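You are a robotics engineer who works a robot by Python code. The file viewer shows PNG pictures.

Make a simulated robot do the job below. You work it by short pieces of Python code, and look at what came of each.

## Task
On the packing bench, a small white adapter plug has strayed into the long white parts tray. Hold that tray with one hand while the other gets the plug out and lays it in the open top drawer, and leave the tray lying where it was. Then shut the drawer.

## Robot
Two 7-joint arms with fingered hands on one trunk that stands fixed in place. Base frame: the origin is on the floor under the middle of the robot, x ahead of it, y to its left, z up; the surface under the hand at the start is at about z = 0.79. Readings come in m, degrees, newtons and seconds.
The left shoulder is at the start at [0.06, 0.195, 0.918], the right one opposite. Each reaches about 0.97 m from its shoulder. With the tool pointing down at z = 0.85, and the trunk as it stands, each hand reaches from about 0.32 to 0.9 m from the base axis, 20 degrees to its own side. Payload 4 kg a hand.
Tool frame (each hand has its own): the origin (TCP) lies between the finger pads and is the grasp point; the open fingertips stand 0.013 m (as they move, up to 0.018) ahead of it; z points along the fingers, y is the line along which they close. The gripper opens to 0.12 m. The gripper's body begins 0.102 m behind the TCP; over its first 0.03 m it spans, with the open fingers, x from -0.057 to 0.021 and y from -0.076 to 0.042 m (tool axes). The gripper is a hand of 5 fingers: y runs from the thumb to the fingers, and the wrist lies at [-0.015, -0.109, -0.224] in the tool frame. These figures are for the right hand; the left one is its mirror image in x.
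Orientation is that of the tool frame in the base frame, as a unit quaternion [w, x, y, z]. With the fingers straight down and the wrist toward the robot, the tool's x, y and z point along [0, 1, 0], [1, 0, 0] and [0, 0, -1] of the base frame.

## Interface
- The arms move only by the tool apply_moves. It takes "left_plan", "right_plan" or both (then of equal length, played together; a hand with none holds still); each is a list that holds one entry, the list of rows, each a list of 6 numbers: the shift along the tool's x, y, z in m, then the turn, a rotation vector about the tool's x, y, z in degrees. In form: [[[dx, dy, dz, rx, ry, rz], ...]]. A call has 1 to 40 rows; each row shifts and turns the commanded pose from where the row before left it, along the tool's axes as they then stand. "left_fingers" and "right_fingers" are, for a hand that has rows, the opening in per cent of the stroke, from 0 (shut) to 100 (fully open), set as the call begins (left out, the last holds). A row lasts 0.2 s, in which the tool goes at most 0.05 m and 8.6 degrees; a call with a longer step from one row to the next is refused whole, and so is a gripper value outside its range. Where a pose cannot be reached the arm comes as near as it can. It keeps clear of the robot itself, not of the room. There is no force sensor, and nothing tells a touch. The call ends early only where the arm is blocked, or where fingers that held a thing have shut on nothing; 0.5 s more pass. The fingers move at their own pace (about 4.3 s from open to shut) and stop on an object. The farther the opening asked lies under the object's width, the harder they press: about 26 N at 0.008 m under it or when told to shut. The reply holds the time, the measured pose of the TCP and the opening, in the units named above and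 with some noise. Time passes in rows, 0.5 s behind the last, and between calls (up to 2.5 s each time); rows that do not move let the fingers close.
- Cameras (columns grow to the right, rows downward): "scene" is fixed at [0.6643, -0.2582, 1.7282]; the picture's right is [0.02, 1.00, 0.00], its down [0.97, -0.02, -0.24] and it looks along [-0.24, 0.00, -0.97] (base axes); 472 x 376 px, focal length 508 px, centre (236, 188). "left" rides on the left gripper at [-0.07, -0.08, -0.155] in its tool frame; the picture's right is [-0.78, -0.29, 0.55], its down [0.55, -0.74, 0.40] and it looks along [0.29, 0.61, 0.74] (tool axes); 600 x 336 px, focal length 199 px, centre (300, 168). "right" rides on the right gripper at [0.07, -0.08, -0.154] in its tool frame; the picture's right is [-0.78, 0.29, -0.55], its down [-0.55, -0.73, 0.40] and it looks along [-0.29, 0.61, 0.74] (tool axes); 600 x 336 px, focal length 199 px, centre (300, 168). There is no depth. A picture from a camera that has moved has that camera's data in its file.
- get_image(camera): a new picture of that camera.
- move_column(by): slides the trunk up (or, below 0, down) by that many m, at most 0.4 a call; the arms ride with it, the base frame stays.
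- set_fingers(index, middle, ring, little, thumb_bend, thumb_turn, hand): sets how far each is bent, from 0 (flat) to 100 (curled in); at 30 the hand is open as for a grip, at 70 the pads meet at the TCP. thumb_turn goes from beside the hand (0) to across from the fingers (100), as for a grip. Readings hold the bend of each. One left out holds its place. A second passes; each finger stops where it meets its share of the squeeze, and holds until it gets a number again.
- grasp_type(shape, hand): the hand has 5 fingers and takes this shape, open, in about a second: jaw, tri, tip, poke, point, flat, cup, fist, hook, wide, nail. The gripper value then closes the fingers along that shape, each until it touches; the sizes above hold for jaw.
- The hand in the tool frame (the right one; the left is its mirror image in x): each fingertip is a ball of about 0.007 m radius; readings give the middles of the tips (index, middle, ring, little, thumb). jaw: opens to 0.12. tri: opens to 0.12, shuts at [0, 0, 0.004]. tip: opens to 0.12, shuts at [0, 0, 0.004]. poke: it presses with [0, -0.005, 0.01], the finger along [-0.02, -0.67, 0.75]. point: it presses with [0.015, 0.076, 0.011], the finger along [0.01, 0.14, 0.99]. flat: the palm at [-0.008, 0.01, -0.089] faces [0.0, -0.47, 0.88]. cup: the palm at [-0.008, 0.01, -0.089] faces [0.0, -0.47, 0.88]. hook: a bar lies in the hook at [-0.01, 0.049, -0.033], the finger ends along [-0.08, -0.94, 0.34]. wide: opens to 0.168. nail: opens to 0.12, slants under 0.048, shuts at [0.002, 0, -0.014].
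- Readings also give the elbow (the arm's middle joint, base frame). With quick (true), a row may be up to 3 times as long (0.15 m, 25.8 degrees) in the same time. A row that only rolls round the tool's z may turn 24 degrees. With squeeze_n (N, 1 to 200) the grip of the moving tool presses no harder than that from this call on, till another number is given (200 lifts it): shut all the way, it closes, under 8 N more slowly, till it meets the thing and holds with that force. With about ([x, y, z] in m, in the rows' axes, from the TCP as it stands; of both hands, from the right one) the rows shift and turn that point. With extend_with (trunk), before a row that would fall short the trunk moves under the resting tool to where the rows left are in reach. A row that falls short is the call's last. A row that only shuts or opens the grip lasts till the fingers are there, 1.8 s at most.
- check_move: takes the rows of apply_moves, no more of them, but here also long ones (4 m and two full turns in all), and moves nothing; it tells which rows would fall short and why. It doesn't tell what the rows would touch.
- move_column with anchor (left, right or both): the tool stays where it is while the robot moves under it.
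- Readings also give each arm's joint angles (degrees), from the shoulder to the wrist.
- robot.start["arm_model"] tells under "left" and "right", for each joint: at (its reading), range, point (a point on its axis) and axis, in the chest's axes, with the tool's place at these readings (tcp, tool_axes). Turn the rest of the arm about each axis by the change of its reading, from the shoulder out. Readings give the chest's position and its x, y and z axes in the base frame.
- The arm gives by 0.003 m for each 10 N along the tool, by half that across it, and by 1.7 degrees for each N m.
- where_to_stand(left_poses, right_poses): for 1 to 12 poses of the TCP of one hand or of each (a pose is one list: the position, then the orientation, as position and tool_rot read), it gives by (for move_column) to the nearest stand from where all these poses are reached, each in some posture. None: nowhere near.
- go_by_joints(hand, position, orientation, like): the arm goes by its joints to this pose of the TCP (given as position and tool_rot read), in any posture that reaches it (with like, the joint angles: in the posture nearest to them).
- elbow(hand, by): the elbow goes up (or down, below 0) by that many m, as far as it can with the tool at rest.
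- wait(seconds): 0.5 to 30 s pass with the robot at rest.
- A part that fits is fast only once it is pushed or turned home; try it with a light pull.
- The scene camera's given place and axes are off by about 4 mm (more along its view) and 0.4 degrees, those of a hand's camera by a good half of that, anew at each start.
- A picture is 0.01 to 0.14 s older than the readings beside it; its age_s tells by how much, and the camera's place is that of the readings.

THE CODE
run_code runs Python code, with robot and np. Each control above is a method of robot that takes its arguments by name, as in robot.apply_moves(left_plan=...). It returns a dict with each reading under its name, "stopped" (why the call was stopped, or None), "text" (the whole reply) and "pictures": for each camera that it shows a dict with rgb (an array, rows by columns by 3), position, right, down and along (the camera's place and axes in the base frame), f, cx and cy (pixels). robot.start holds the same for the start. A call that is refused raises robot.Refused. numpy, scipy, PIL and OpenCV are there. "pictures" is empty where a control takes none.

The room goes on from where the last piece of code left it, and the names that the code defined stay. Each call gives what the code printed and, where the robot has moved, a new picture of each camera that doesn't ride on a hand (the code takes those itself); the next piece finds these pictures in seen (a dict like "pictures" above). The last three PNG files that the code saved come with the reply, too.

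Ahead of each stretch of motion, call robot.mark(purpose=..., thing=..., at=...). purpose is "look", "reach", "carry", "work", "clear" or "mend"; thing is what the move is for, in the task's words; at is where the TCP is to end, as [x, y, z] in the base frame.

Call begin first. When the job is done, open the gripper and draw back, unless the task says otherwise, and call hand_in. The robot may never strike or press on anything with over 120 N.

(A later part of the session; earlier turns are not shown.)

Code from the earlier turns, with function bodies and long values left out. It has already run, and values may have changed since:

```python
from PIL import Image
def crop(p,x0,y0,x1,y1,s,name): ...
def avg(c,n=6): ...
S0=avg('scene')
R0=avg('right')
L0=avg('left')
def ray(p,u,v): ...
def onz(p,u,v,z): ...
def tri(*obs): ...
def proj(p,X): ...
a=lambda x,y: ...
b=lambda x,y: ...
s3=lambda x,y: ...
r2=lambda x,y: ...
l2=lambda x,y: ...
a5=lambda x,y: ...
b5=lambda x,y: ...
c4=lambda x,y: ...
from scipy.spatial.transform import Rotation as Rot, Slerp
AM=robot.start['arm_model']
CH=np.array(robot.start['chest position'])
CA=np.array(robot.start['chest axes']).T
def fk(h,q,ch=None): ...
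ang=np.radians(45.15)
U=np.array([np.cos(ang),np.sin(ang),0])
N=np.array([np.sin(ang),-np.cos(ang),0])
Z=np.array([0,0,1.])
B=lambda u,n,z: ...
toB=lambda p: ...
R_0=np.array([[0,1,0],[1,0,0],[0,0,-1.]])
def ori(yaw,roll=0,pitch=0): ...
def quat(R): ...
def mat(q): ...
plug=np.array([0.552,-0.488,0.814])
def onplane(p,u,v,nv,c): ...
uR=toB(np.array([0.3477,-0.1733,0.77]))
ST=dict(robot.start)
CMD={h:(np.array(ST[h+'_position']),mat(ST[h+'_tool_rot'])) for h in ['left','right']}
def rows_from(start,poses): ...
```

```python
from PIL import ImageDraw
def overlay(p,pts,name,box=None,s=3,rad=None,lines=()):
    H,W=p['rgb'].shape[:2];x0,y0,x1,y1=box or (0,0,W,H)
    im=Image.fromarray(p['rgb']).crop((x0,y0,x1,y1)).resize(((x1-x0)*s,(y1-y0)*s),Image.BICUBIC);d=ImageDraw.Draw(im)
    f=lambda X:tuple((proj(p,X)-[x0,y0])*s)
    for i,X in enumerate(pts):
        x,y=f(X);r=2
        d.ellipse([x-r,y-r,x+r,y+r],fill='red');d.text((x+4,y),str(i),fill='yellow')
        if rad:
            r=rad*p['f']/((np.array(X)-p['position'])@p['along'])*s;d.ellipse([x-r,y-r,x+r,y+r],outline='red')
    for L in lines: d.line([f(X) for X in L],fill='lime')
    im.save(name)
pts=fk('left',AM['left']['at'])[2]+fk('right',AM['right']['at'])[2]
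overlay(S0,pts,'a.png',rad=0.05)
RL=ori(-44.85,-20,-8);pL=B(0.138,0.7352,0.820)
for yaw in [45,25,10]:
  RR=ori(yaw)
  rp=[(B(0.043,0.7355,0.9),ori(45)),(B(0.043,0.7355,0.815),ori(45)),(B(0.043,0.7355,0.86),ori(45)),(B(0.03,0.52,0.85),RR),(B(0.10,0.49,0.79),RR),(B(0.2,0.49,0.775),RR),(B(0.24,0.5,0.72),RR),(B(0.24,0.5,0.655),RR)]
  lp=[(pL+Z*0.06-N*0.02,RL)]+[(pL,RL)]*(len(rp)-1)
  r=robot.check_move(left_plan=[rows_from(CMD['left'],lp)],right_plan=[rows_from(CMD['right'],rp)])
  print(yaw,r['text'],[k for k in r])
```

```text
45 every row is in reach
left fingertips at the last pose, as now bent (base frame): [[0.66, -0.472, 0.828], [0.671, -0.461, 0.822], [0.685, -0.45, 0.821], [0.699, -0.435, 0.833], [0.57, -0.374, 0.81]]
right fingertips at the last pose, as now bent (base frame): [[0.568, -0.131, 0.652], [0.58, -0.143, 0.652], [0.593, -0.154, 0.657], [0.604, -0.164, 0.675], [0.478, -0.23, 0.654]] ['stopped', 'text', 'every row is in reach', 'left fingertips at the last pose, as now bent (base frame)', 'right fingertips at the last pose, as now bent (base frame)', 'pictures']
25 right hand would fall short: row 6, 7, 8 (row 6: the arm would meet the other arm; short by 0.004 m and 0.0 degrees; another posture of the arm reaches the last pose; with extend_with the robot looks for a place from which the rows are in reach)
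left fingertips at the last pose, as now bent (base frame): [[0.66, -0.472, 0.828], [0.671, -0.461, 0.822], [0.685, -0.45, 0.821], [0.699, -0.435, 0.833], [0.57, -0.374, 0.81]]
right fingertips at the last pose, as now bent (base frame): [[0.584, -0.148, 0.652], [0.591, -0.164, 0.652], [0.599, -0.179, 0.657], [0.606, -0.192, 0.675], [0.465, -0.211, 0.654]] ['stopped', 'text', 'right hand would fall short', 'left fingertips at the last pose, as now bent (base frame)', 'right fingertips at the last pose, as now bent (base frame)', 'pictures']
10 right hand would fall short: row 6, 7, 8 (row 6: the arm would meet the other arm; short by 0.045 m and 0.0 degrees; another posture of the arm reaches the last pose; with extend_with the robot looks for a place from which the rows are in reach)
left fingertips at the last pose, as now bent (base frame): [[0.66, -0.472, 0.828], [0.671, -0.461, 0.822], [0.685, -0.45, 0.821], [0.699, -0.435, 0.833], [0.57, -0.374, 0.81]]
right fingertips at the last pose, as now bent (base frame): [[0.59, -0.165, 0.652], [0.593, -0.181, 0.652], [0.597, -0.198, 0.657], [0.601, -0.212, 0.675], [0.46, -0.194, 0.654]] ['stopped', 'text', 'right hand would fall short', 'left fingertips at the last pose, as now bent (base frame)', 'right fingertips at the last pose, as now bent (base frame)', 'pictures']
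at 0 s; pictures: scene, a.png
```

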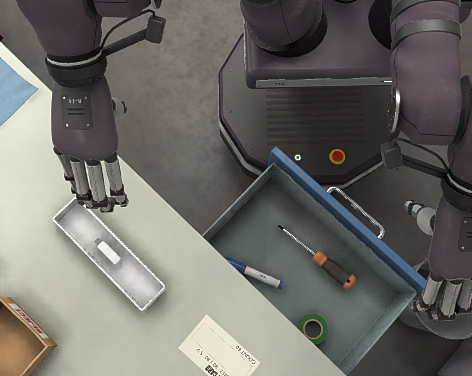

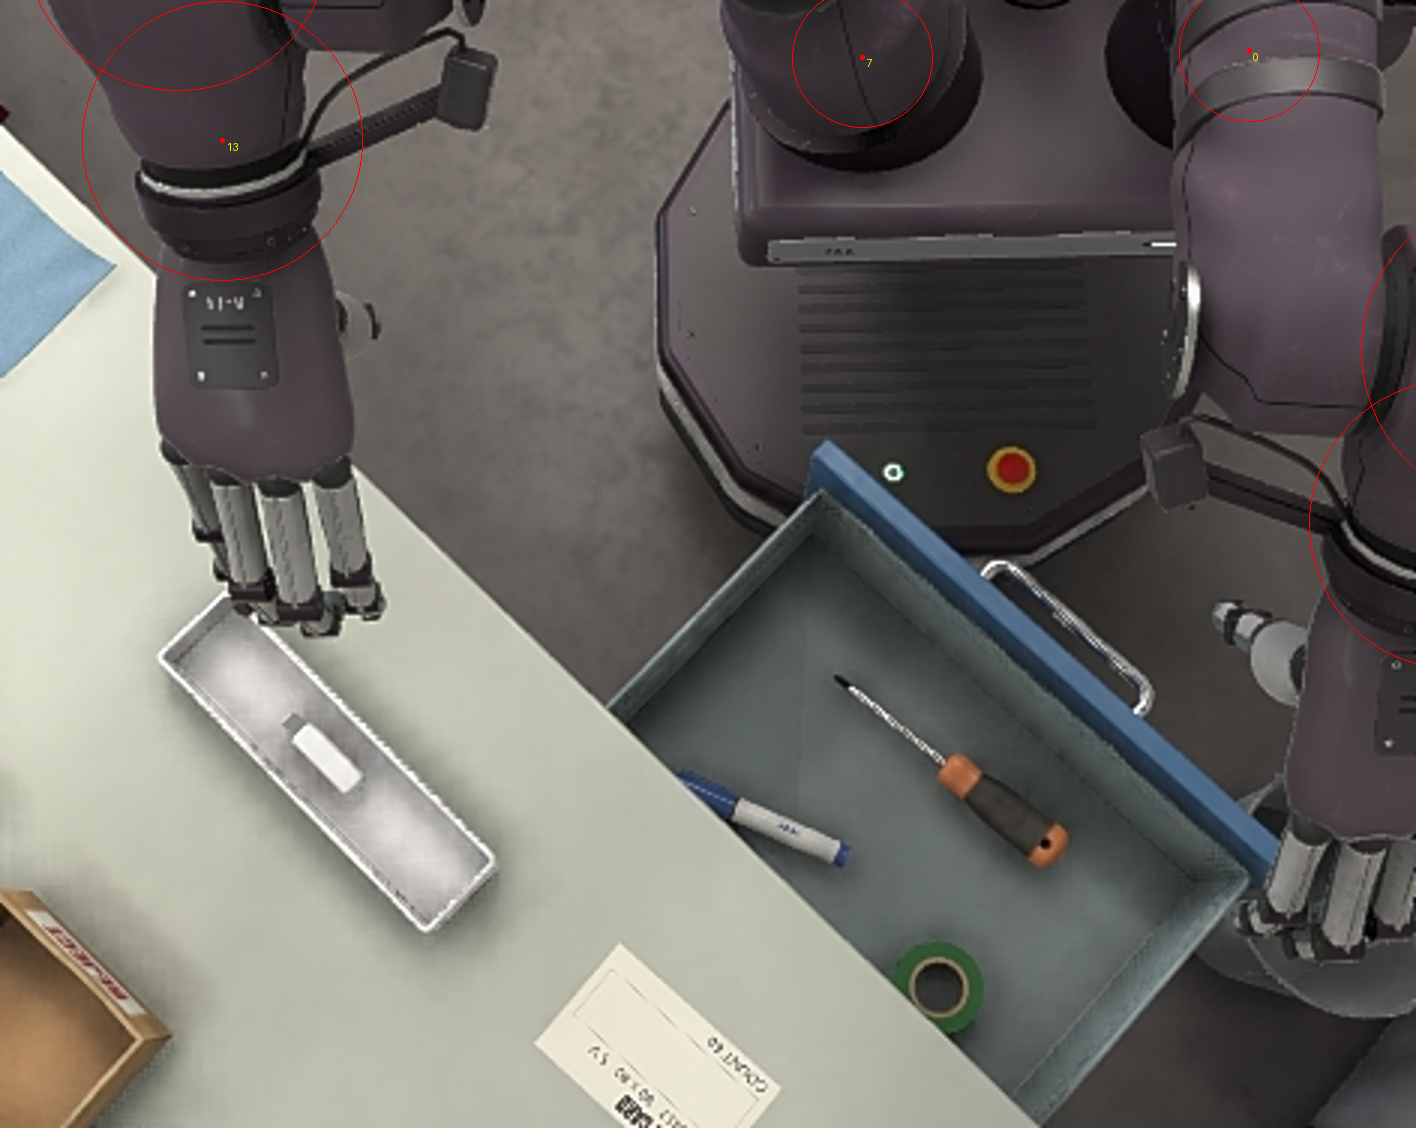

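```python
def probe(RL,pL,tail):
  rp=[(B(0.043,0.7355,0.9),ori(45)),(B(0.043,0.7355,0.815),ori(45)),(B(0.043,0.7355,0.86),ori(45))]+tail
  lp=[(pL+Z*0.06-N*0.02,RL)]+[(pL,RL)]*(len(rp)-1)
  r=robot.check_move(left_plan=[rows_from(CMD['left'],lp)],right_plan=[rows_from(CMD['right'],rp)])
  return r['text'].split('\n')[0][:150]
for roll in [-20,-26]:
  RL=ori(-44.85,roll,-8)
  for z in [0.775,0.72,0.655]:
    for pit in [0,-15]:
      RR=ori(45,0,pit)
      print(roll,z,pit,probe(RL,pL,[(B(0.03,0.52,0.85),RR),(B(0.10,0.49,z),RR),(B(0.35,0.49,z),RR)]))
  print(probe(RL,pL,[(B(0.043,0.7355,0.815),ori(45)),(B(0.143,0.7355,0.815),ori(45))]))
  print(probe(RL,pL,[(B(0.143,0.7355,0.86),ori(45))]))
  print(probe(RL,pL,[(B(0.03,0.63,0.85),ori(45)),(B(0.143,0.63,0.85),ori(45))]))
```

```text
-20 0.775 0 right hand would fall short: row 6 (row 6: the arm would meet the other arm; short by 0.147 m and 0.0 degrees; another posture of the arm reaches the 
-20 0.775 -15 right hand would fall short: row 6 (row 6: joint 1 at its end (1 is at the shoulder); short by 0.062 m and 0.0 degrees; another posture of the arm rea
-20 0.72 0 every row is in reach
-20 0.72 -15 right hand would fall short: row 6 (row 6: the arm would meet the other arm; short by 0.092 m and 0.0 degrees; another posture of the arm reaches the 
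-20 0.655 0 every row is in reach
-20 0.655 -15 right hand would fall short: row 6 (row 6: the arm would meet the other arm; short by 0.008 m and 0.0 degrees; another posture of the arm reaches the 
every row is in reach
every row is in reach
every row is in reach
-26 0.775 0 right hand would fall short: row 6 (row 6: the arm would meet the other arm; short by 0.135 m and 0.0 degrees; another posture of the arm reaches the 
-26 0.775 -15 right hand would fall short: row 6 (row 6: joint 1 at its end (1 is at the shoulder); short by 0.059 m and 0.0 degrees; another posture of the arm rea
-26 0.72 0 every row is in reach
-26 0.72 -15 right hand would fall short: row 6 (row 6: the arm would meet the other arm; short by 0.073 m and 0.0 degrees; another posture of the arm reaches the 
-26 0.655 0 every row is in reach
-26 0.655 -15 every row is in reach
every row is in reach
every row is in reach
every row is in reach
at 0 s; pictures: scene
```

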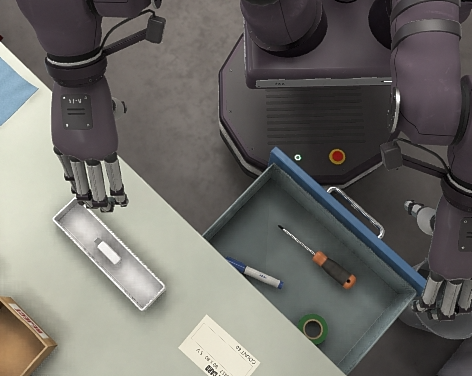

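```python
robot.mark(purpose='reach',thing='small white adapter plug',at=[0.552,-0.488,0.815])
r=robot.grasp_type(shape='tip',hand='right');ST=r
print(r['text'])
R1=avg('right');S1=avg('scene')
crop(R1,200,80,460,336,4,'a.png')
```

```text
time: 0.9
left_position: [0.599, -0.0147, 1.0487]
left_tool_rot: [-0.001, 0.707, 0.707, 0.0]
left_gripper_width: 0.1194
left_shape: jaw
left_bend: [30.0, 30.0, 30.0, 30.0, 30.0, 97.0]
left_fingertips: [[-0.0057, 0.0673, 0.0058], [0.011, 0.0679, 0.0055], [0.0283, 0.0679, 0.0001], [0.0427, 0.0688, -0.0179], [-0.0002, -0.0675, 0.0022]]
left_joint angles: [-82.0, 53.2, -81.2, 75.5, 27.0, 58.1, 9.1]
left_elbow: [0.1368, 0.0049, 1.2073]
right_position: [0.4511, -0.4138, 1.0644]
right_tool_rot: [-0.002, 0.707, 0.707, -0.001]
right_gripper_width: 0.1199
right_shape: tip
right_bend: [30.0, 91.0, 92.0, 93.0, 30.0, 97.0]
right_fingertips: [[0.0003, 0.0667, 0.0049], [-0.0085, -0.0066, -0.0525], [-0.0237, -0.0111, -0.0586], [-0.0377, -0.0119, -0.0666], [-0.0005, -0.0674, 0.0004]]
right_joint angles: [0.3, -15.9, -4.1, 101.9, -17.2, 55.5, -6.5]
right_elbow: [-0.0016, -0.3136, 1.2447]
trunk travel left (down, up): [-0.34, 0.25]
chest position: [0.0008, -0.0003, 0.9181]
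chest axes: [[1.0, 0.0, -0.0011], [0.0, 1.0, 0.0013], [0.0011, -0.0013, 1.0]]
at 1 s; pictures: scene, a.png
```

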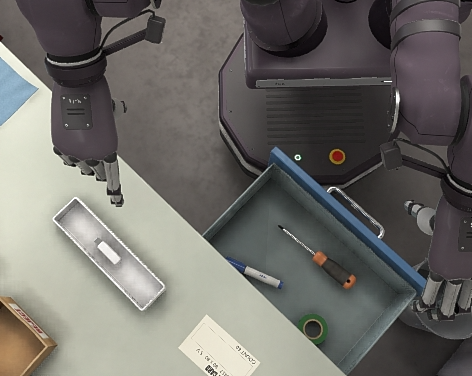

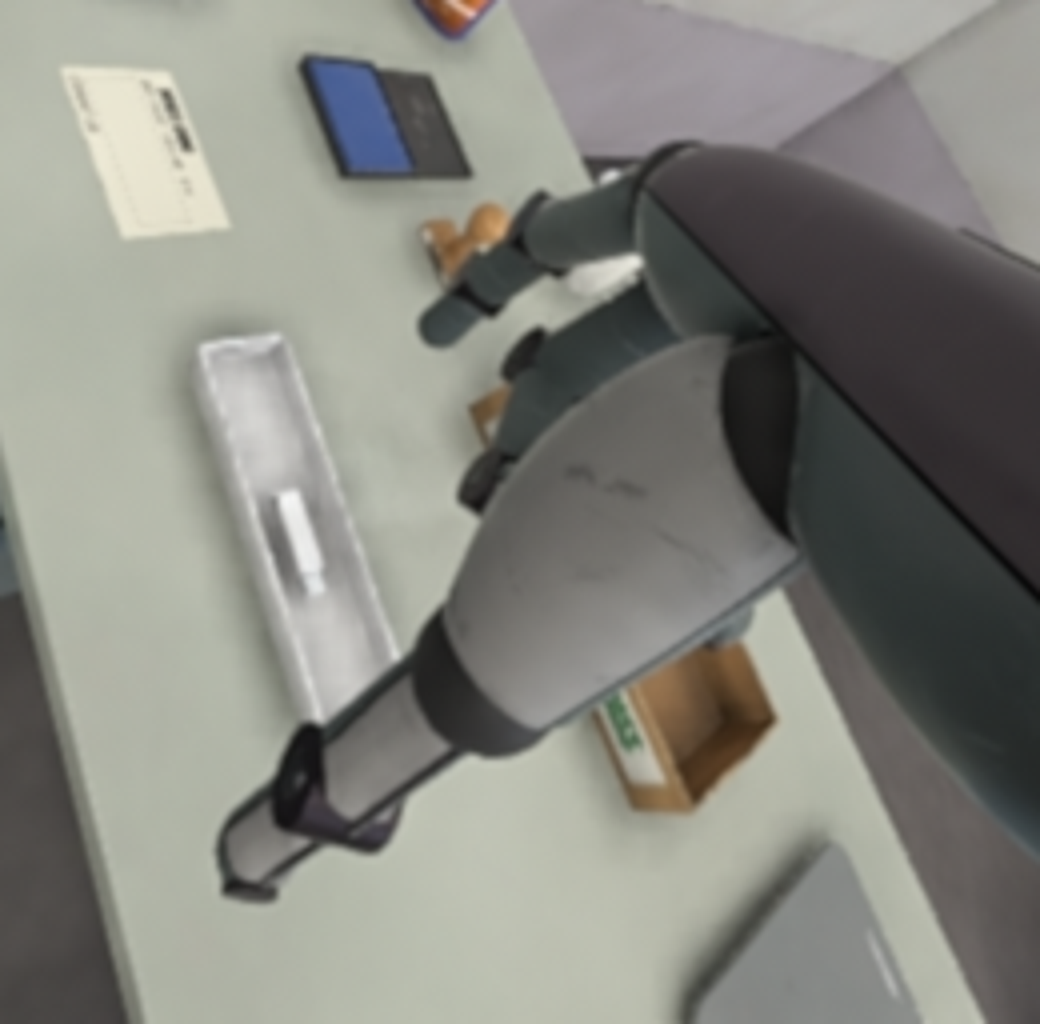

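```python
from scipy.interpolate import PchipInterpolator, CubicSpline
def hand_spheres(h,w,tip=False):
    y=w/2+0.007;segs=[]
    segs+=[((0.008,0.03,-0.085),(0.004,min(y+0.02,0.068),-0.04),0.011),((0.004,min(y+0.02,0.068),-0.04),(0.003,y,0.004),0.009)]
    if tip:
        for x in (-0.011,-0.028,-0.046): segs+=[((x,0.03,-0.08),(x,0.025,-0.028),0.011),((x,0.025,-0.028),(x,-0.005,-0.028),0.011)]
    else:
        for x,z in ((-0.011,0.004),(-0.028,0),(-0.044,-0.017)): segs+=[((x,0.03,-0.08),(x,min(y+0.028,0.077),-0.04),0.011),((x,min(y+0.028,0.077),-0.04),(x,y,z),0.008)]
    segs+=[((0.002,-0.025,-0.105),(0,-0.5*y-0.025,-0.05),0.018),((0,-0.5*y-0.025,-0.05),(0,-y,0.002),0.009)]
    for x in (0.002,-0.036): segs+=[((x,-0.028,-0.125),(x,0.022,-0.095),0.023)]
    segs+=[((-0.015,-0.055,-0.152),(-0.015,-0.109,-0.224),0.038),((-0.015,-0.109,-0.224),(-0.015,-0.109,-0.224),0.062)]
    segs+=[((0.073,-0.085,-0.16),(0.073,-0.085,-0.16),0.022),((0.01,-0.055,-0.15),(0.07,-0.085,-0.16),0.012)]
    out=[]
    for a_,b_,r in segs:
        for t in np.linspace(0,1,6): out.append(list(np.array(a_)*(1-t)+np.array(b_)*t)+[r])
    out=np.array(out)
    if h=='left': out[:,0]*=-1
    return out
def world(sp,pose): return np.c_[pose[0]+sp[:,:3]@pose[1].T,sp[:,3]]
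def gap(Lp,Rp,wl=0.06,wr=0.07):
    A=world(hand_spheres('left',wl),Lp);C=world(hand_spheres('right',wr,True),Rp)
    D=np.linalg.norm(A[:,None,:3]-C[None,:,:3],axis=2)-A[:,None,3]-C[None,:,3]
    i,j=np.unravel_index(D.argmin(),D.shape);return round(float(D.min()),3),int(i//6),int(j//6)
def path(start,way,n,ease=True):
    W=[start]+list(way);P_=np.array([w[0] for w in W]);Rs=Rot.from_matrix([w[1] for w in W])
    d=[max(np.linalg.norm(P_[i+1]-P_[i]),0.25*(Rs[i].inv()*Rs[i+1]).magnitude(),1e-5) for i in range(len(W)-1)]
    s=np.r_[0,np.cumsum(d)];s/=s[-1]
    f=PchipInterpolator(s,P_);rv=PchipInterpolator(s,(Rs[0].inv()*Rs).as_rotvec())
    t=np.arange(1,n+1)/n
    if ease: t=0.3*t+0.7*(3*t**2-2*t**3)
    t=np.clip(t,0,1)
    return [(f(x),(Rs[0]*Rot.from_rotvec(rv(x))).as_matrix()) for x in t]
def meas(r,h): return np.array(r[h+'_position']),mat(r[h+'_tool_rot'])
def tipsB(r,h):
    p,R=meas(r,h);return np.array([toB(p+R@np.array(t)) for t in r[h+'_fingertips']])
def go(left=None,right=None,check=False,**kw):
    global ST
    args={}
    for h,ps in (('left',left),('right',right)):
        if ps is not None: args[h+'_plan']=[rows_from(CMD[h],ps)]
    if check:
        for k,v in args.items():
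            v=np.array(v[0]);print(k,'max step',np.linalg.norm(v[:,:3],axis=1).max().round(3),np.linalg.norm(v[:,3:],axis=1).max().round(1))
        print(robot.check_move(**args)['text'].split('fingertips')[0]);return
    r=robot.apply_moves(**args,**kw);ST=r
    print('stopped',r['stopped'],'t',r['time'],'chest',r['chest position'])
    for h,ps in (('left',left),('right',right)):
        if ps is not None: CMD[h]=ps[-1]
        p,R=meas(r,h)
        print(h,'B',toB(p),'err',toB(p-CMD[h][0]),np.degrees(Rot.from_matrix(CMD[h][1].T@R).magnitude()).round(2),'w',r[h+'_gripper_width'],'q',r[h+'_joint angles'],'elbowB',toB(np.array(r[h+'_elbow'])))
    if r['stopped']: print(r['text'])
    return r
RL=ori(-44.85,-22,-8);pL=B(0.138,0.7353,0.819)
RR=ori(45.15,5)
print(toB(RR@np.array([0,0,-1.])))
preL=(pL+RL@np.array([0,0,-0.06])-0.004*N,RL)
preR=(B(0.025,0.732,0.895),RR)
lp=path(CMD['left'],[preL],16);rp=path(CMD['right'],[preR],16)
print([gap(x,y,0.1,0.1) for x,y in zip(lp,rp)])
print(gap((pL,RL),preR,0.08,0.076),gap((pL,RL),(B(0.043,0.7355,0.815),RR),0.057,0.076))
go(lp,rp,check=True)
print(toB(preL[0]))
crop(S1,40,185,180,325,8,'a.png')
```

```text
[0.     0.0872 0.9962]
[(0.247, 14, 14), (0.243, 14, 14), (0.238, 14, 14), (0.232, 14, 14), (0.226, 14, 14), (0.22, 14, 14), (0.215, 14, 14), (0.204, 14, 10), (0.182, 1, 0), (0.155, 1, 0), (0.131, 1, 0), (0.11, 1, 0), (0.095, 1, 1), (0.082, 0, 0), (0.074, 0, 0), (0.069, 0, 0)]
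(0.053, 10, 0) (0.034, 1, 0)
left_plan max step 0.035 4.3
right_plan max step 0.017 3.8
every row is in reach
left 
[0.1605 0.7236 0.8741]
at 1 s; pictures: scene, a.png
```

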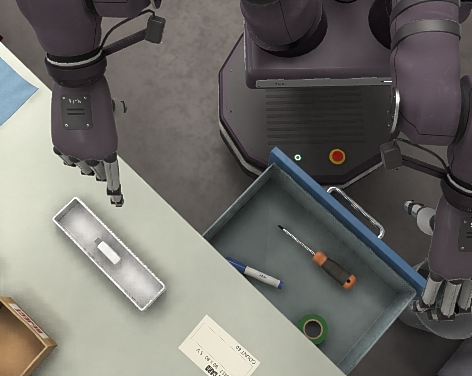

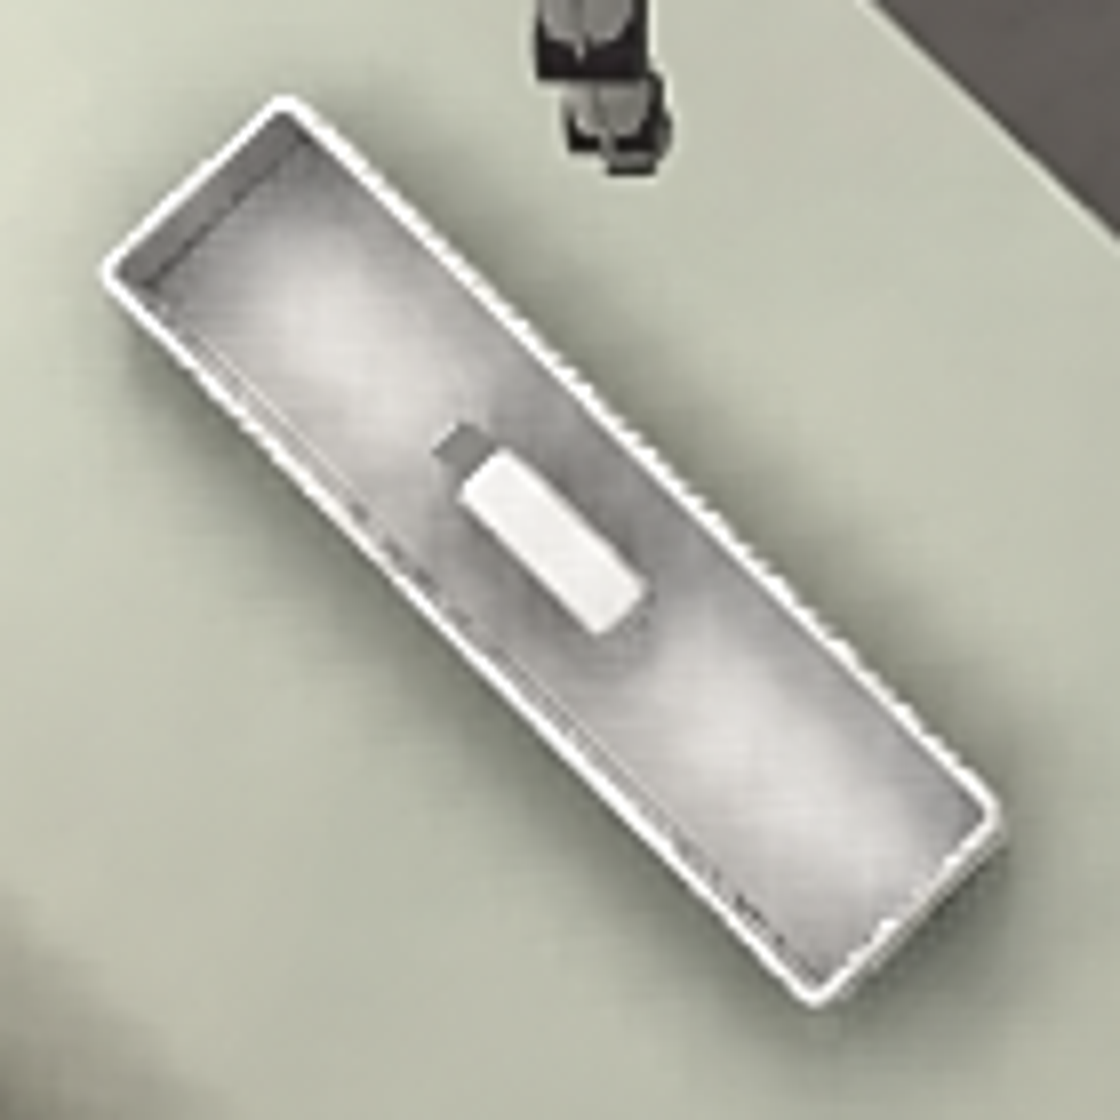

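```python
RR=ori(45.15,-5)
preR=(B(0.028,0.729,0.885),RR)
preL=(B(0.152,0.722,0.868),RL)
lp=path(CMD['left'],[preL],15);rp=path(CMD['right'],[preR],15)
print(min(gap(x,y,0.1,0.1) for x,y in zip(lp,rp)),gap((pL,RL),preR,0.08,0.076))
robot.mark(purpose='reach',thing='long white parts tray (left hand), adapter plug (right hand)',at=[float(v) for v in pL])
r=go(lp,rp,left_fingers=68,right_fingers=63)
print(tipsB(r,'left'),tipsB(r,'right'),r['right_fingertips'],r['left_fingertips'])
R2=avg('right');L2=avg('left');S2=avg('scene')
rim=[B(0.167,0.7067,0.828),B(0.167,0.764,0.828),B(-0.0658,0.764,0.828),B(-0.0658,0.7067,0.828)];rim.append(rim[0])
ptop=[onz(*a(*q),0.818) for q in [(457,495),(508,446),(648,588),(598,637),(457,495)]]
def tipsW(r,h): return [B(*t) for t in tipsB(r,h)]
overlay(R2,tipsW(r,'right')+tipsW(r,'left'),'a.png',(140,100,420,336),4,lines=[rim,ptop])
overlay(L2,tipsW(r,'right')+tipsW(r,'left'),'b.png',(240,90,600,336),4,lines=[rim,ptop])
```

```text
(0.063, 0, 0) (0.049, 10, 0)
stopped None t 5.6 chest [0.0016, -0.0006, 0.9168]
left B [0.1527 0.7187 0.868 ] err [ 0.0007 -0.0033  0.    ] 0.3 w 0.0828 q [-53.9, 77.5, -34.0, 30.1, 47.7, 47.9, -11.5] elbowB [0.1674 0.2302 1.0528]
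right B [0.0284 0.7294 0.8882] err [0.0004 0.0004 0.0032] 0.33 w 0.0763 q [10.2, 17.1, -24.0, 78.8, 28.4, 65.2, -91.3] elbowB [-0.106   0.3781  1.2089]
[[0.1441 0.7661 0.8723]
 [0.1606 0.7677 0.8657]
 [0.177  0.768  0.8644]
 [0.1975 0.7695 0.8734]
 [0.1512 0.6712 0.8571]] [[ 0.0738  0.7299  0.884 ]
 [ 0.0212  0.7326  0.9443]
 [ 0.0186  0.7472  0.9546]
 [ 0.0177  0.7603  0.9646]
 [-0.0173  0.7297  0.8841]] [[0.0, 0.0454, 0.0045], [-0.0081, -0.0068, -0.0556], [-0.0235, -0.0094, -0.0647], [-0.0374, -0.0102, -0.0735], [-0.0001, -0.0457, 0.0039]] [[-0.0071, 0.0475, 0.0055], [0.0108, 0.0482, 0.0057], [0.0265, 0.0483, 0.0008], [0.0423, 0.0511, -0.0149], [0.0001, -0.0485, 0.0043]]
at 6 s; pictures: scene, a.png, b.png
```

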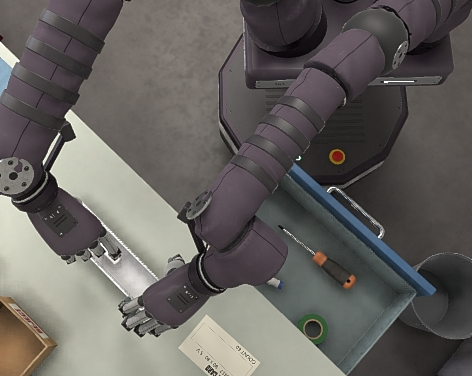

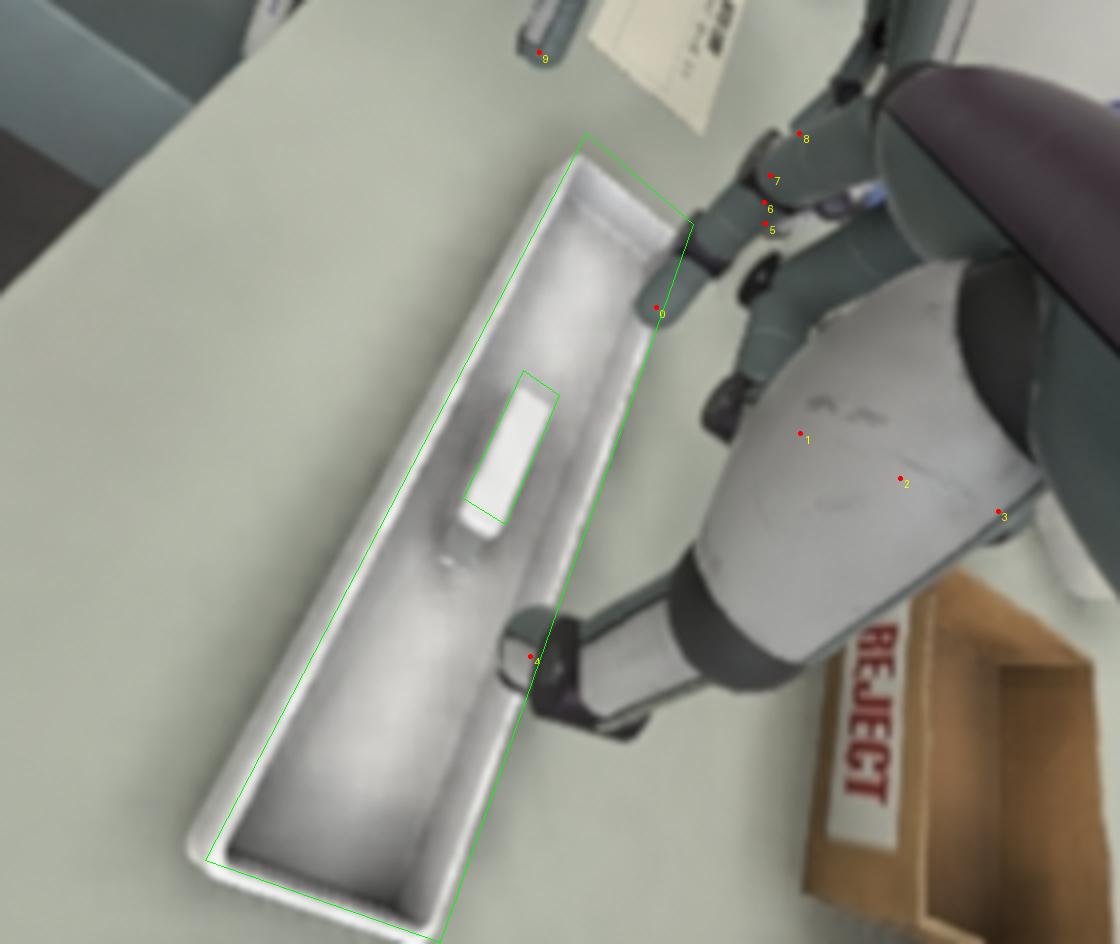

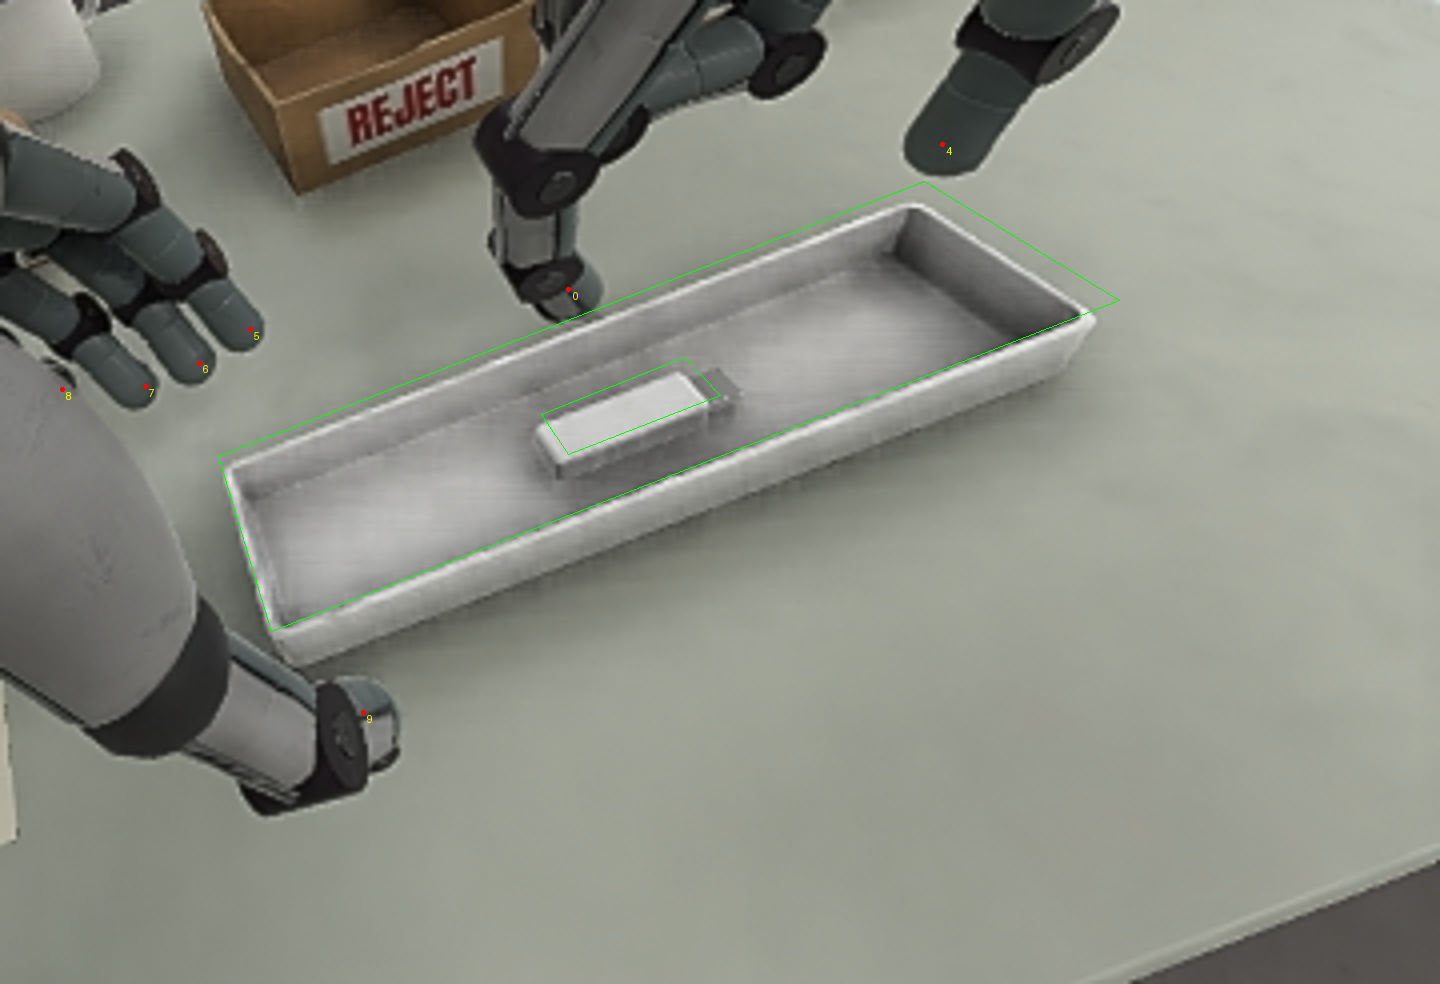

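```python
r=robot.get_image(camera='left');print(r['text'])
crop(L2,365,170,435,220,16,'a.png')
crop(R2,240,185,295,250,16,'b.png')
crop(L2,285,130,525,265,6,'c.png')
```

```text
taken
at 6 s; pictures: a.png, b.png, c.png
```

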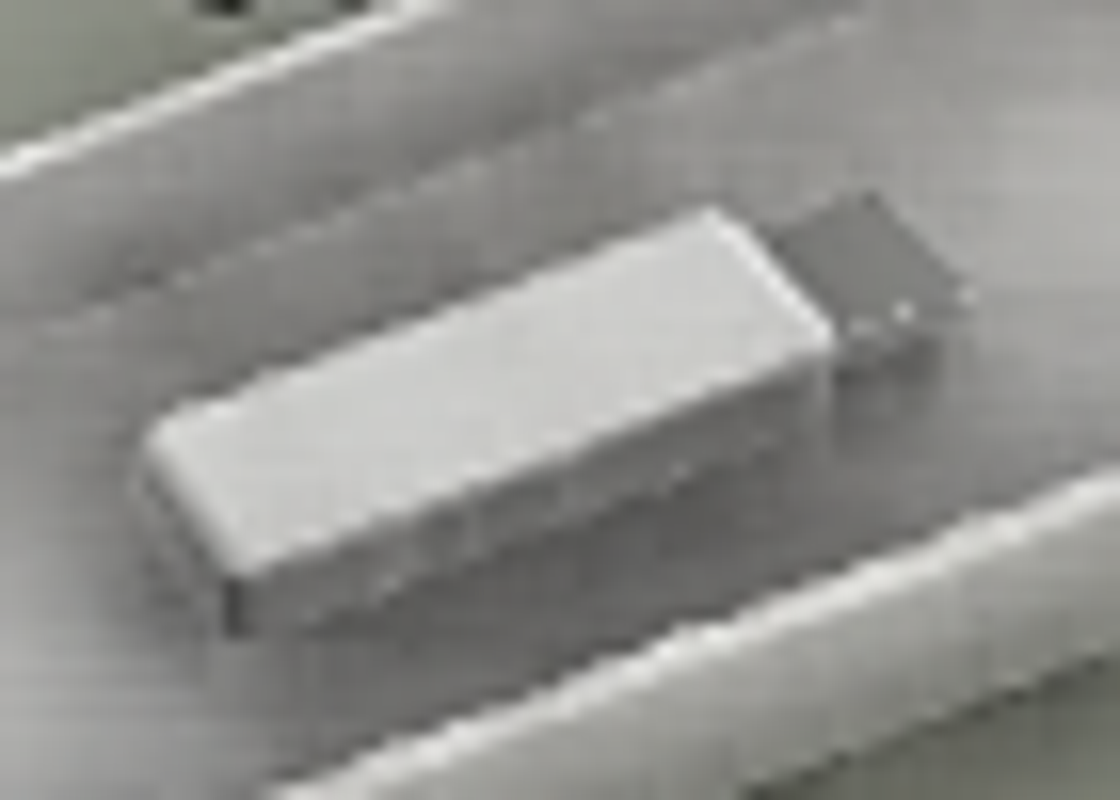

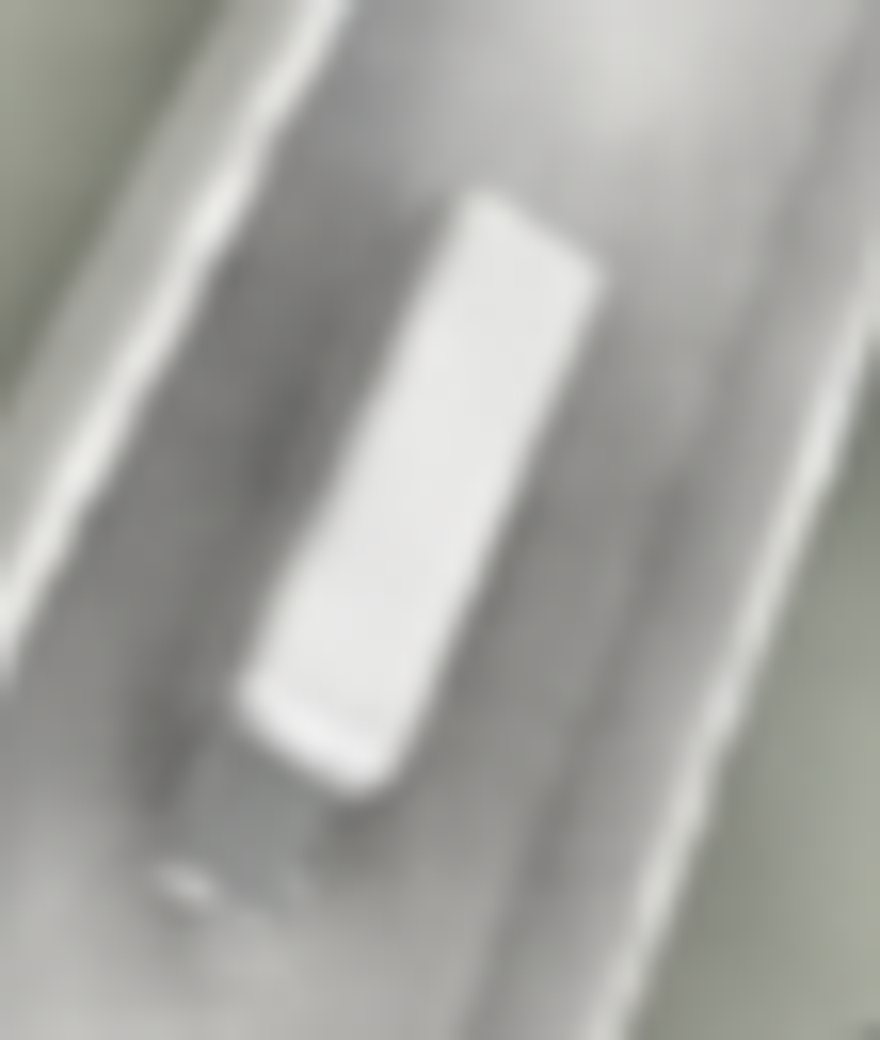

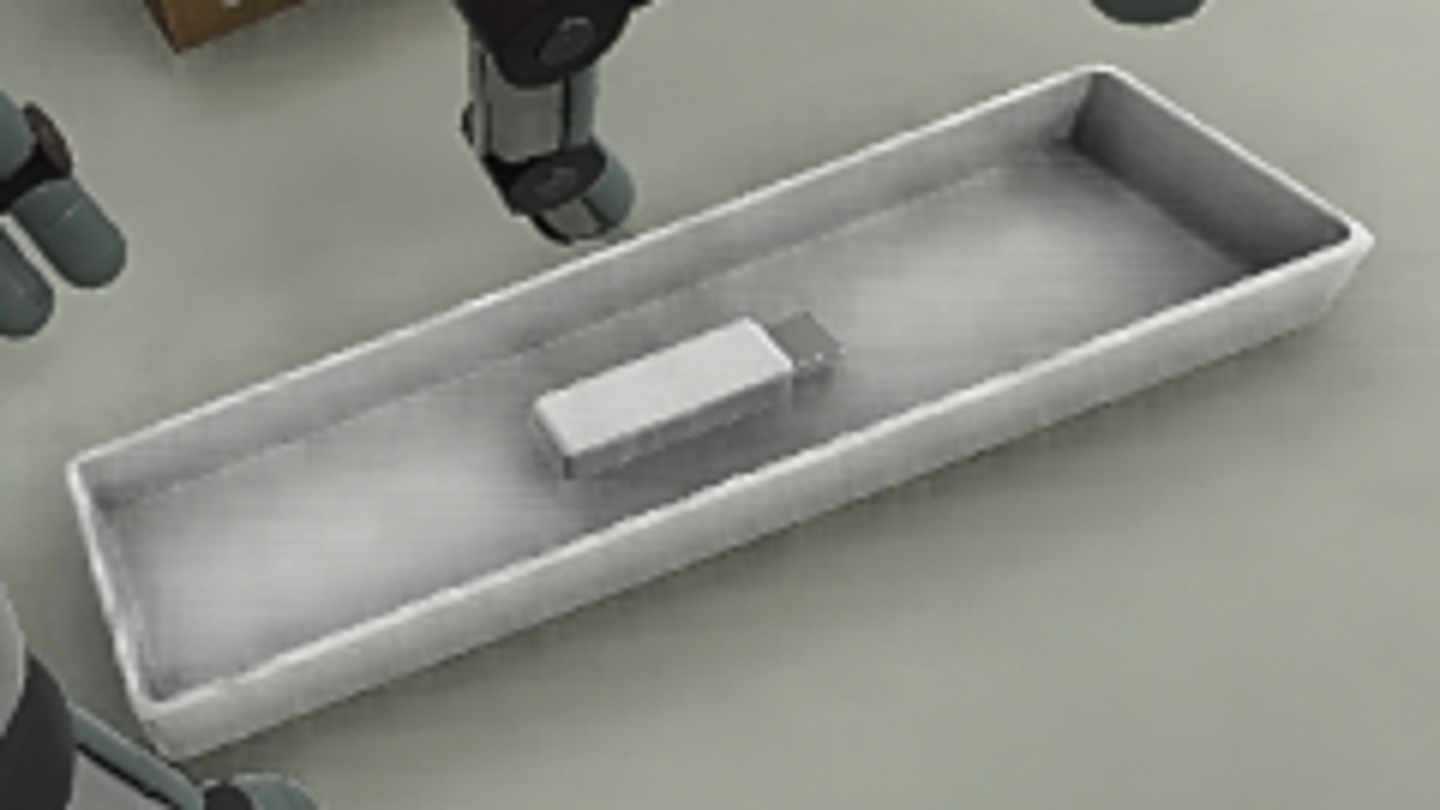

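```python
la=lambda x,y:(L2,365+x/16,170+y/16)
rb=lambda x,y:(R2,240+x/16,185+y/16)
lc=lambda x,y:(L2,285+x/6,130+y/6)
r4=lambda x,y:(R2,140+x/4,100+y/4)
l4=lambda x,y:(L2,240+x/4,90+y/4)
def T(n,*o):
    x,e=tri(*o);print(n,toB(x),e);return x
T('plug back near',la(236,582),rb(472,180))
T('plug back far',la(143,432),rb(610,268))
T('plug front near',la(832,340),rb(243,672))
T('plug front far',la(712,203),rb(400,757))
T('usb near',la(968,292),rb(160,865))
T('usb far',la(868,190),rb(280,930))
T('rim A',lc(143,716),r4(577,153))
T('rim D',lc(1376,237),r4(207,871))
T('rim C',lc(1105,60),r4(432,948))
T('bottom D',lc(1322,320),r4(185,858))
T('reject box bottom corner',l4(300,195),r4(880,560))
T('right thumb',l4(946,138),r4(533,652))
T('left thumb',l4(366,712),r4(543,47))
print('cams',toB(L2['position']),toB(R2['position']))
# heights from the left camera by planes
for n_,q,nn in [('near wall top',lc(700,492),0.7095),('near wall bottom',lc(700,560),0.7095),('far wall top',lc(700,212),0.767),('far floor',lc(700,281),0.7645),('plug top near',la(236,582),0.7305),('plug bot near',la(238,640),0.7305),('plug top near',la(830,340),0.7305),('plug bot near',la(822,425),0.7305)]:
    print(n_,toB(onplane(*q,N,nn)))
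for z in (0.82,):
  for n_,q in dict(A=a(1003,813),B=a(815,1010),C=a(98,272),D=a(285,92)).items(): print(n_,toB(onz(*q,z)))
  for q in [lc(143,716),lc(64,463),lc(1105,60),lc(1376,237)]: print(toB(onz(*q,z)))
```

```text
plug back near [0.0734 0.7318 0.8069] [0.0003, 0.0003]
plug back far [0.0731 0.746  0.808 ] [0.0006, 0.0006]
plug front near [0.0271 0.7309 0.8098] [0.0002, 0.0002]
plug front far [0.027  0.7448 0.8107] [0.0005, 0.0005]
usb near [0.0135 0.7333 0.8047] [0.0002, 0.0002]
usb far [0.0136 0.7442 0.8048] [0.0002, 0.0002]
rim A [0.1677 0.7102 0.816 ] [0.0, 0.0]
rim D [-0.0681  0.7101  0.8174] [0.0009, 0.0009]
rim C [-0.0679  0.7663  0.8189] [0.001, 0.001]
bottom D [-0.069   0.7104  0.7936] [0.0016, 0.0016]
reject box bottom corner [0.0992 0.9132 0.8044] [0.0078, 0.0078]
right thumb [-0.0168  0.7291  0.8863] [0.0002, 0.0002]
left thumb [0.1506 0.6705 0.8602] [0.0003, 0.0003]
cams [0.1461 0.6159 1.0254] [-0.0525  0.646   1.0361]
near wall top [0.0617 0.7095 0.8201]
near wall bottom [0.0588 0.7095 0.7928]
far wall top [0.023  0.767  0.8182]
far floor [0.0225 0.7645 0.7977]
plug top near [0.074  0.7305 0.8088]
plug bot near [0.0737 0.7305 0.8005]
plug top near [0.0274 0.7305 0.8103]
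plug bot near [0.0262 0.7305 0.7986]
A [0.1656 0.7074 0.82  ]
B [0.1662 0.765  0.82  ]
C [-0.0689  0.7649  0.82  ]
D [-0.0695  0.7075  0.82  ]
[0.1673 0.7085 0.82  ]
[0.1677 0.7648 0.82  ]
[-0.0664  0.7643  0.82  ]
[-0.0653  0.7081  0.82  ]
at 6 s; pictures: none, as the robot has not moved
```

```python
def camT(p): return np.array(p['position']),np.c_[p['right'],p['down'],p['along']]
OFF={}
for h,p in (('left',L0),('right',R0)):
    t,R=meas(robot.start,h);c,C=camT(p);OFF[h]=(R.T@(c-t),R.T@C);print(h,OFF[h][0])
def tcp_from_cam(h,p):
    c,C=camT(p);R=C@np.linalg.inv(OFF[h][1]);return c-R@OFF[h][0],R
for h,p in (('left',L2),('right',R2)):
    t,R=tcp_from_cam(h,p);print(h,toB(t),toB(t-CMD[h][0]),Rot.from_matrix(CMD[h][1].T@R).as_rotvec(degrees=True))
    t,R,_=fk(h,ST[h+'_joint angles'],np.array(ST['chest position']));print(' fk',toB(t))
    t,R=meas(ST,h);c,C=camT(p);print(' off',R.T@(c-t))
print(robot.get_image(camera='left').keys())
```

```text
left [-0.0688 -0.0795 -0.1543]
right [ 0.0711 -0.0795 -0.1563]
left [0.1528 0.7188 0.8697] [ 0.0008 -0.0032  0.0017] [-0.2347  0.228   0.0299]
 fk [0.1535 0.7162 0.8712]
 off [-0.0692 -0.0793 -0.1558]
right [0.027  0.7306 0.8867] [-0.001   0.0016  0.0017] [-0.0391  0.0026  0.0646]
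 fk [0.0286 0.7277 0.8901]
 off [ 0.0701 -0.0802 -0.155 ]
dict_keys(['stopped', 'text', 'taken', 'pictures'])
at 6 s; pictures: none, as the robot has not moved
```

```python
RL=ori(-44.85,-22,-9);pL=B(0.136,0.7395,0.8148)
lp=path(CMD['left'],[(B(0.141,0.736,0.838),RL),(pL,RL)],6)
go(lp,check=True)
robot.mark(purpose='reach',thing='long white parts tray',at=[float(v) for v in pL])
r=go(lp,left_fingers=62)
print(tipsB(r,'left'))
R3=avg('right',3);L3=avg('left',3)
rim=[B(0.1677,0.7098,0.818),B(0.1677,0.7665,0.818),B(-0.068,0.7665,0.818),B(-0.068,0.7098,0.818)];rim.append(rim[0])
overlay(R3,tipsW(r,'left'),'a.png',(220,90,370,200),7,lines=[rim])
overlay(L3,tipsW(r,'left'),'b.png',(240,120,420,290),6,lines=[rim])
```

```text
left_plan max step 0.013 0.4
every row is in reach
left 
stopped None t 7.2 chest [0.0016, -0.0006, 0.9169]
left B [0.1375 0.7387 0.8158] err [ 0.0015 -0.0008  0.001 ] 0.22 w 0.0754 q [-52.0, 84.7, -32.0, 24.2, 46.8, 44.4, -10.5] elbowB [0.169  0.2476 1.0099]
right B [0.0284 0.7294 0.8882] err [0.0004 0.0004 0.0032] 0.33 w 0.0763 q [10.1, 17.1, -24.0, 78.9, 28.4, 65.2, -91.3] elbowB [-0.106   0.3781  1.2089]
[[0.1301 0.7827 0.8204]
 [0.1451 0.7837 0.8141]
 [0.1618 0.7846 0.813 ]
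 [0.1822 0.7861 0.8207]
 [0.1362 0.6951 0.8055]]
at 7 s; pictures: scene, a.png, b.png
```

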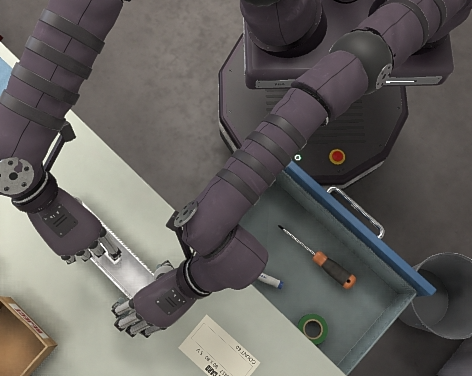

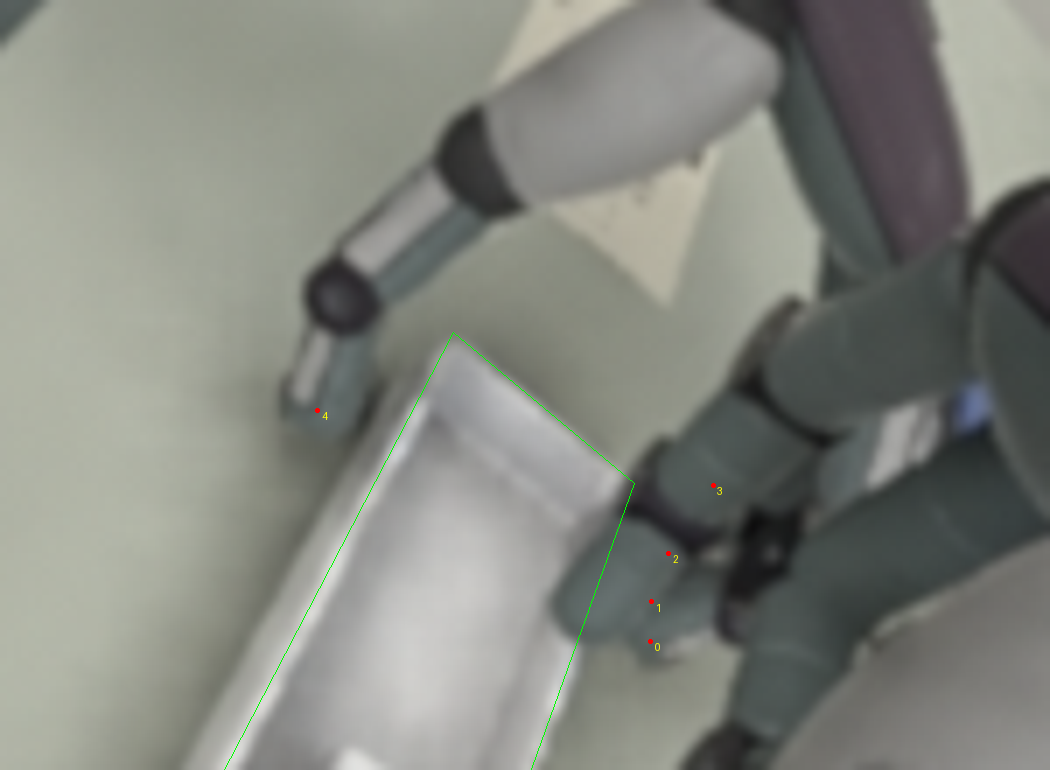

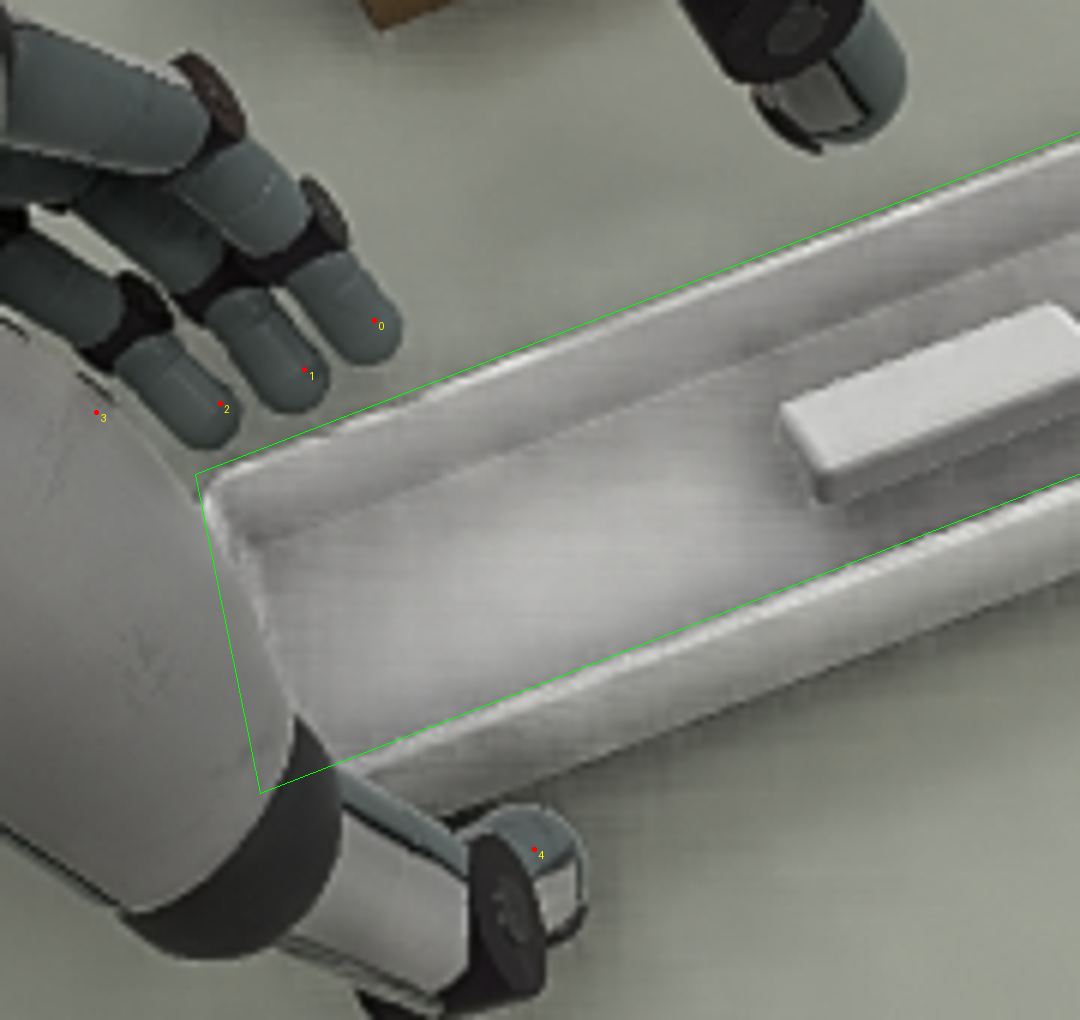

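```python
pL=pL+B(-0.0005,-0.0012,-0.0022)
robot.mark(purpose='work',thing='hold the long white parts tray',at=[float(v) for v in pL])
r=go([(pL,RL)]*6,left_fingers=40,squeeze_n=8)
print(tipsB(r,'left'),r['left_bend'])
R3=avg('right',4);L3=avg('left',4)
ptop=[B(0.0735,0.731,0.809),B(0.0735,0.7455,0.809),B(0.027,0.7455,0.809),B(0.027,0.731,0.809)];ptop.append(ptop[0])
overlay(R3,tipsW(r,'left'),'a.png',(200,90,370,260),6,lines=[rim,ptop])
overlay(L3,tipsW(r,'left'),'b.png',(240,100,560,290),4,lines=[rim,ptop])
```

```text
stopped None t 8.7 chest [0.0014, -0.0005, 0.9169]
left B [0.1372 0.7371 0.8147] err [ 0.0017 -0.0012  0.0021] 0.2 w 0.0527 q [-52.4, 83.9, -31.7, 26.0, 47.3, 43.6, -11.6] elbowB [0.1701 0.2421 1.0144]
right B [0.0283 0.7293 0.8882] err [0.0003 0.0003 0.0032] 0.33 w 0.0763 q [10.2, 17.1, -24.0, 78.8, 28.4, 65.2, -91.3] elbowB [-0.106   0.3781  1.2089]
[[0.1309 0.7694 0.8189]
 [0.1457 0.7724 0.8106]
 [0.1638 0.7705 0.8097]
 [0.181  0.7662 0.8188]
 [0.1353 0.7017 0.806 ]] [53.0, 52.0, 53.0, 57.0, 52.0, 100.0]
at 9 s; pictures: scene, a.png, b.png
```

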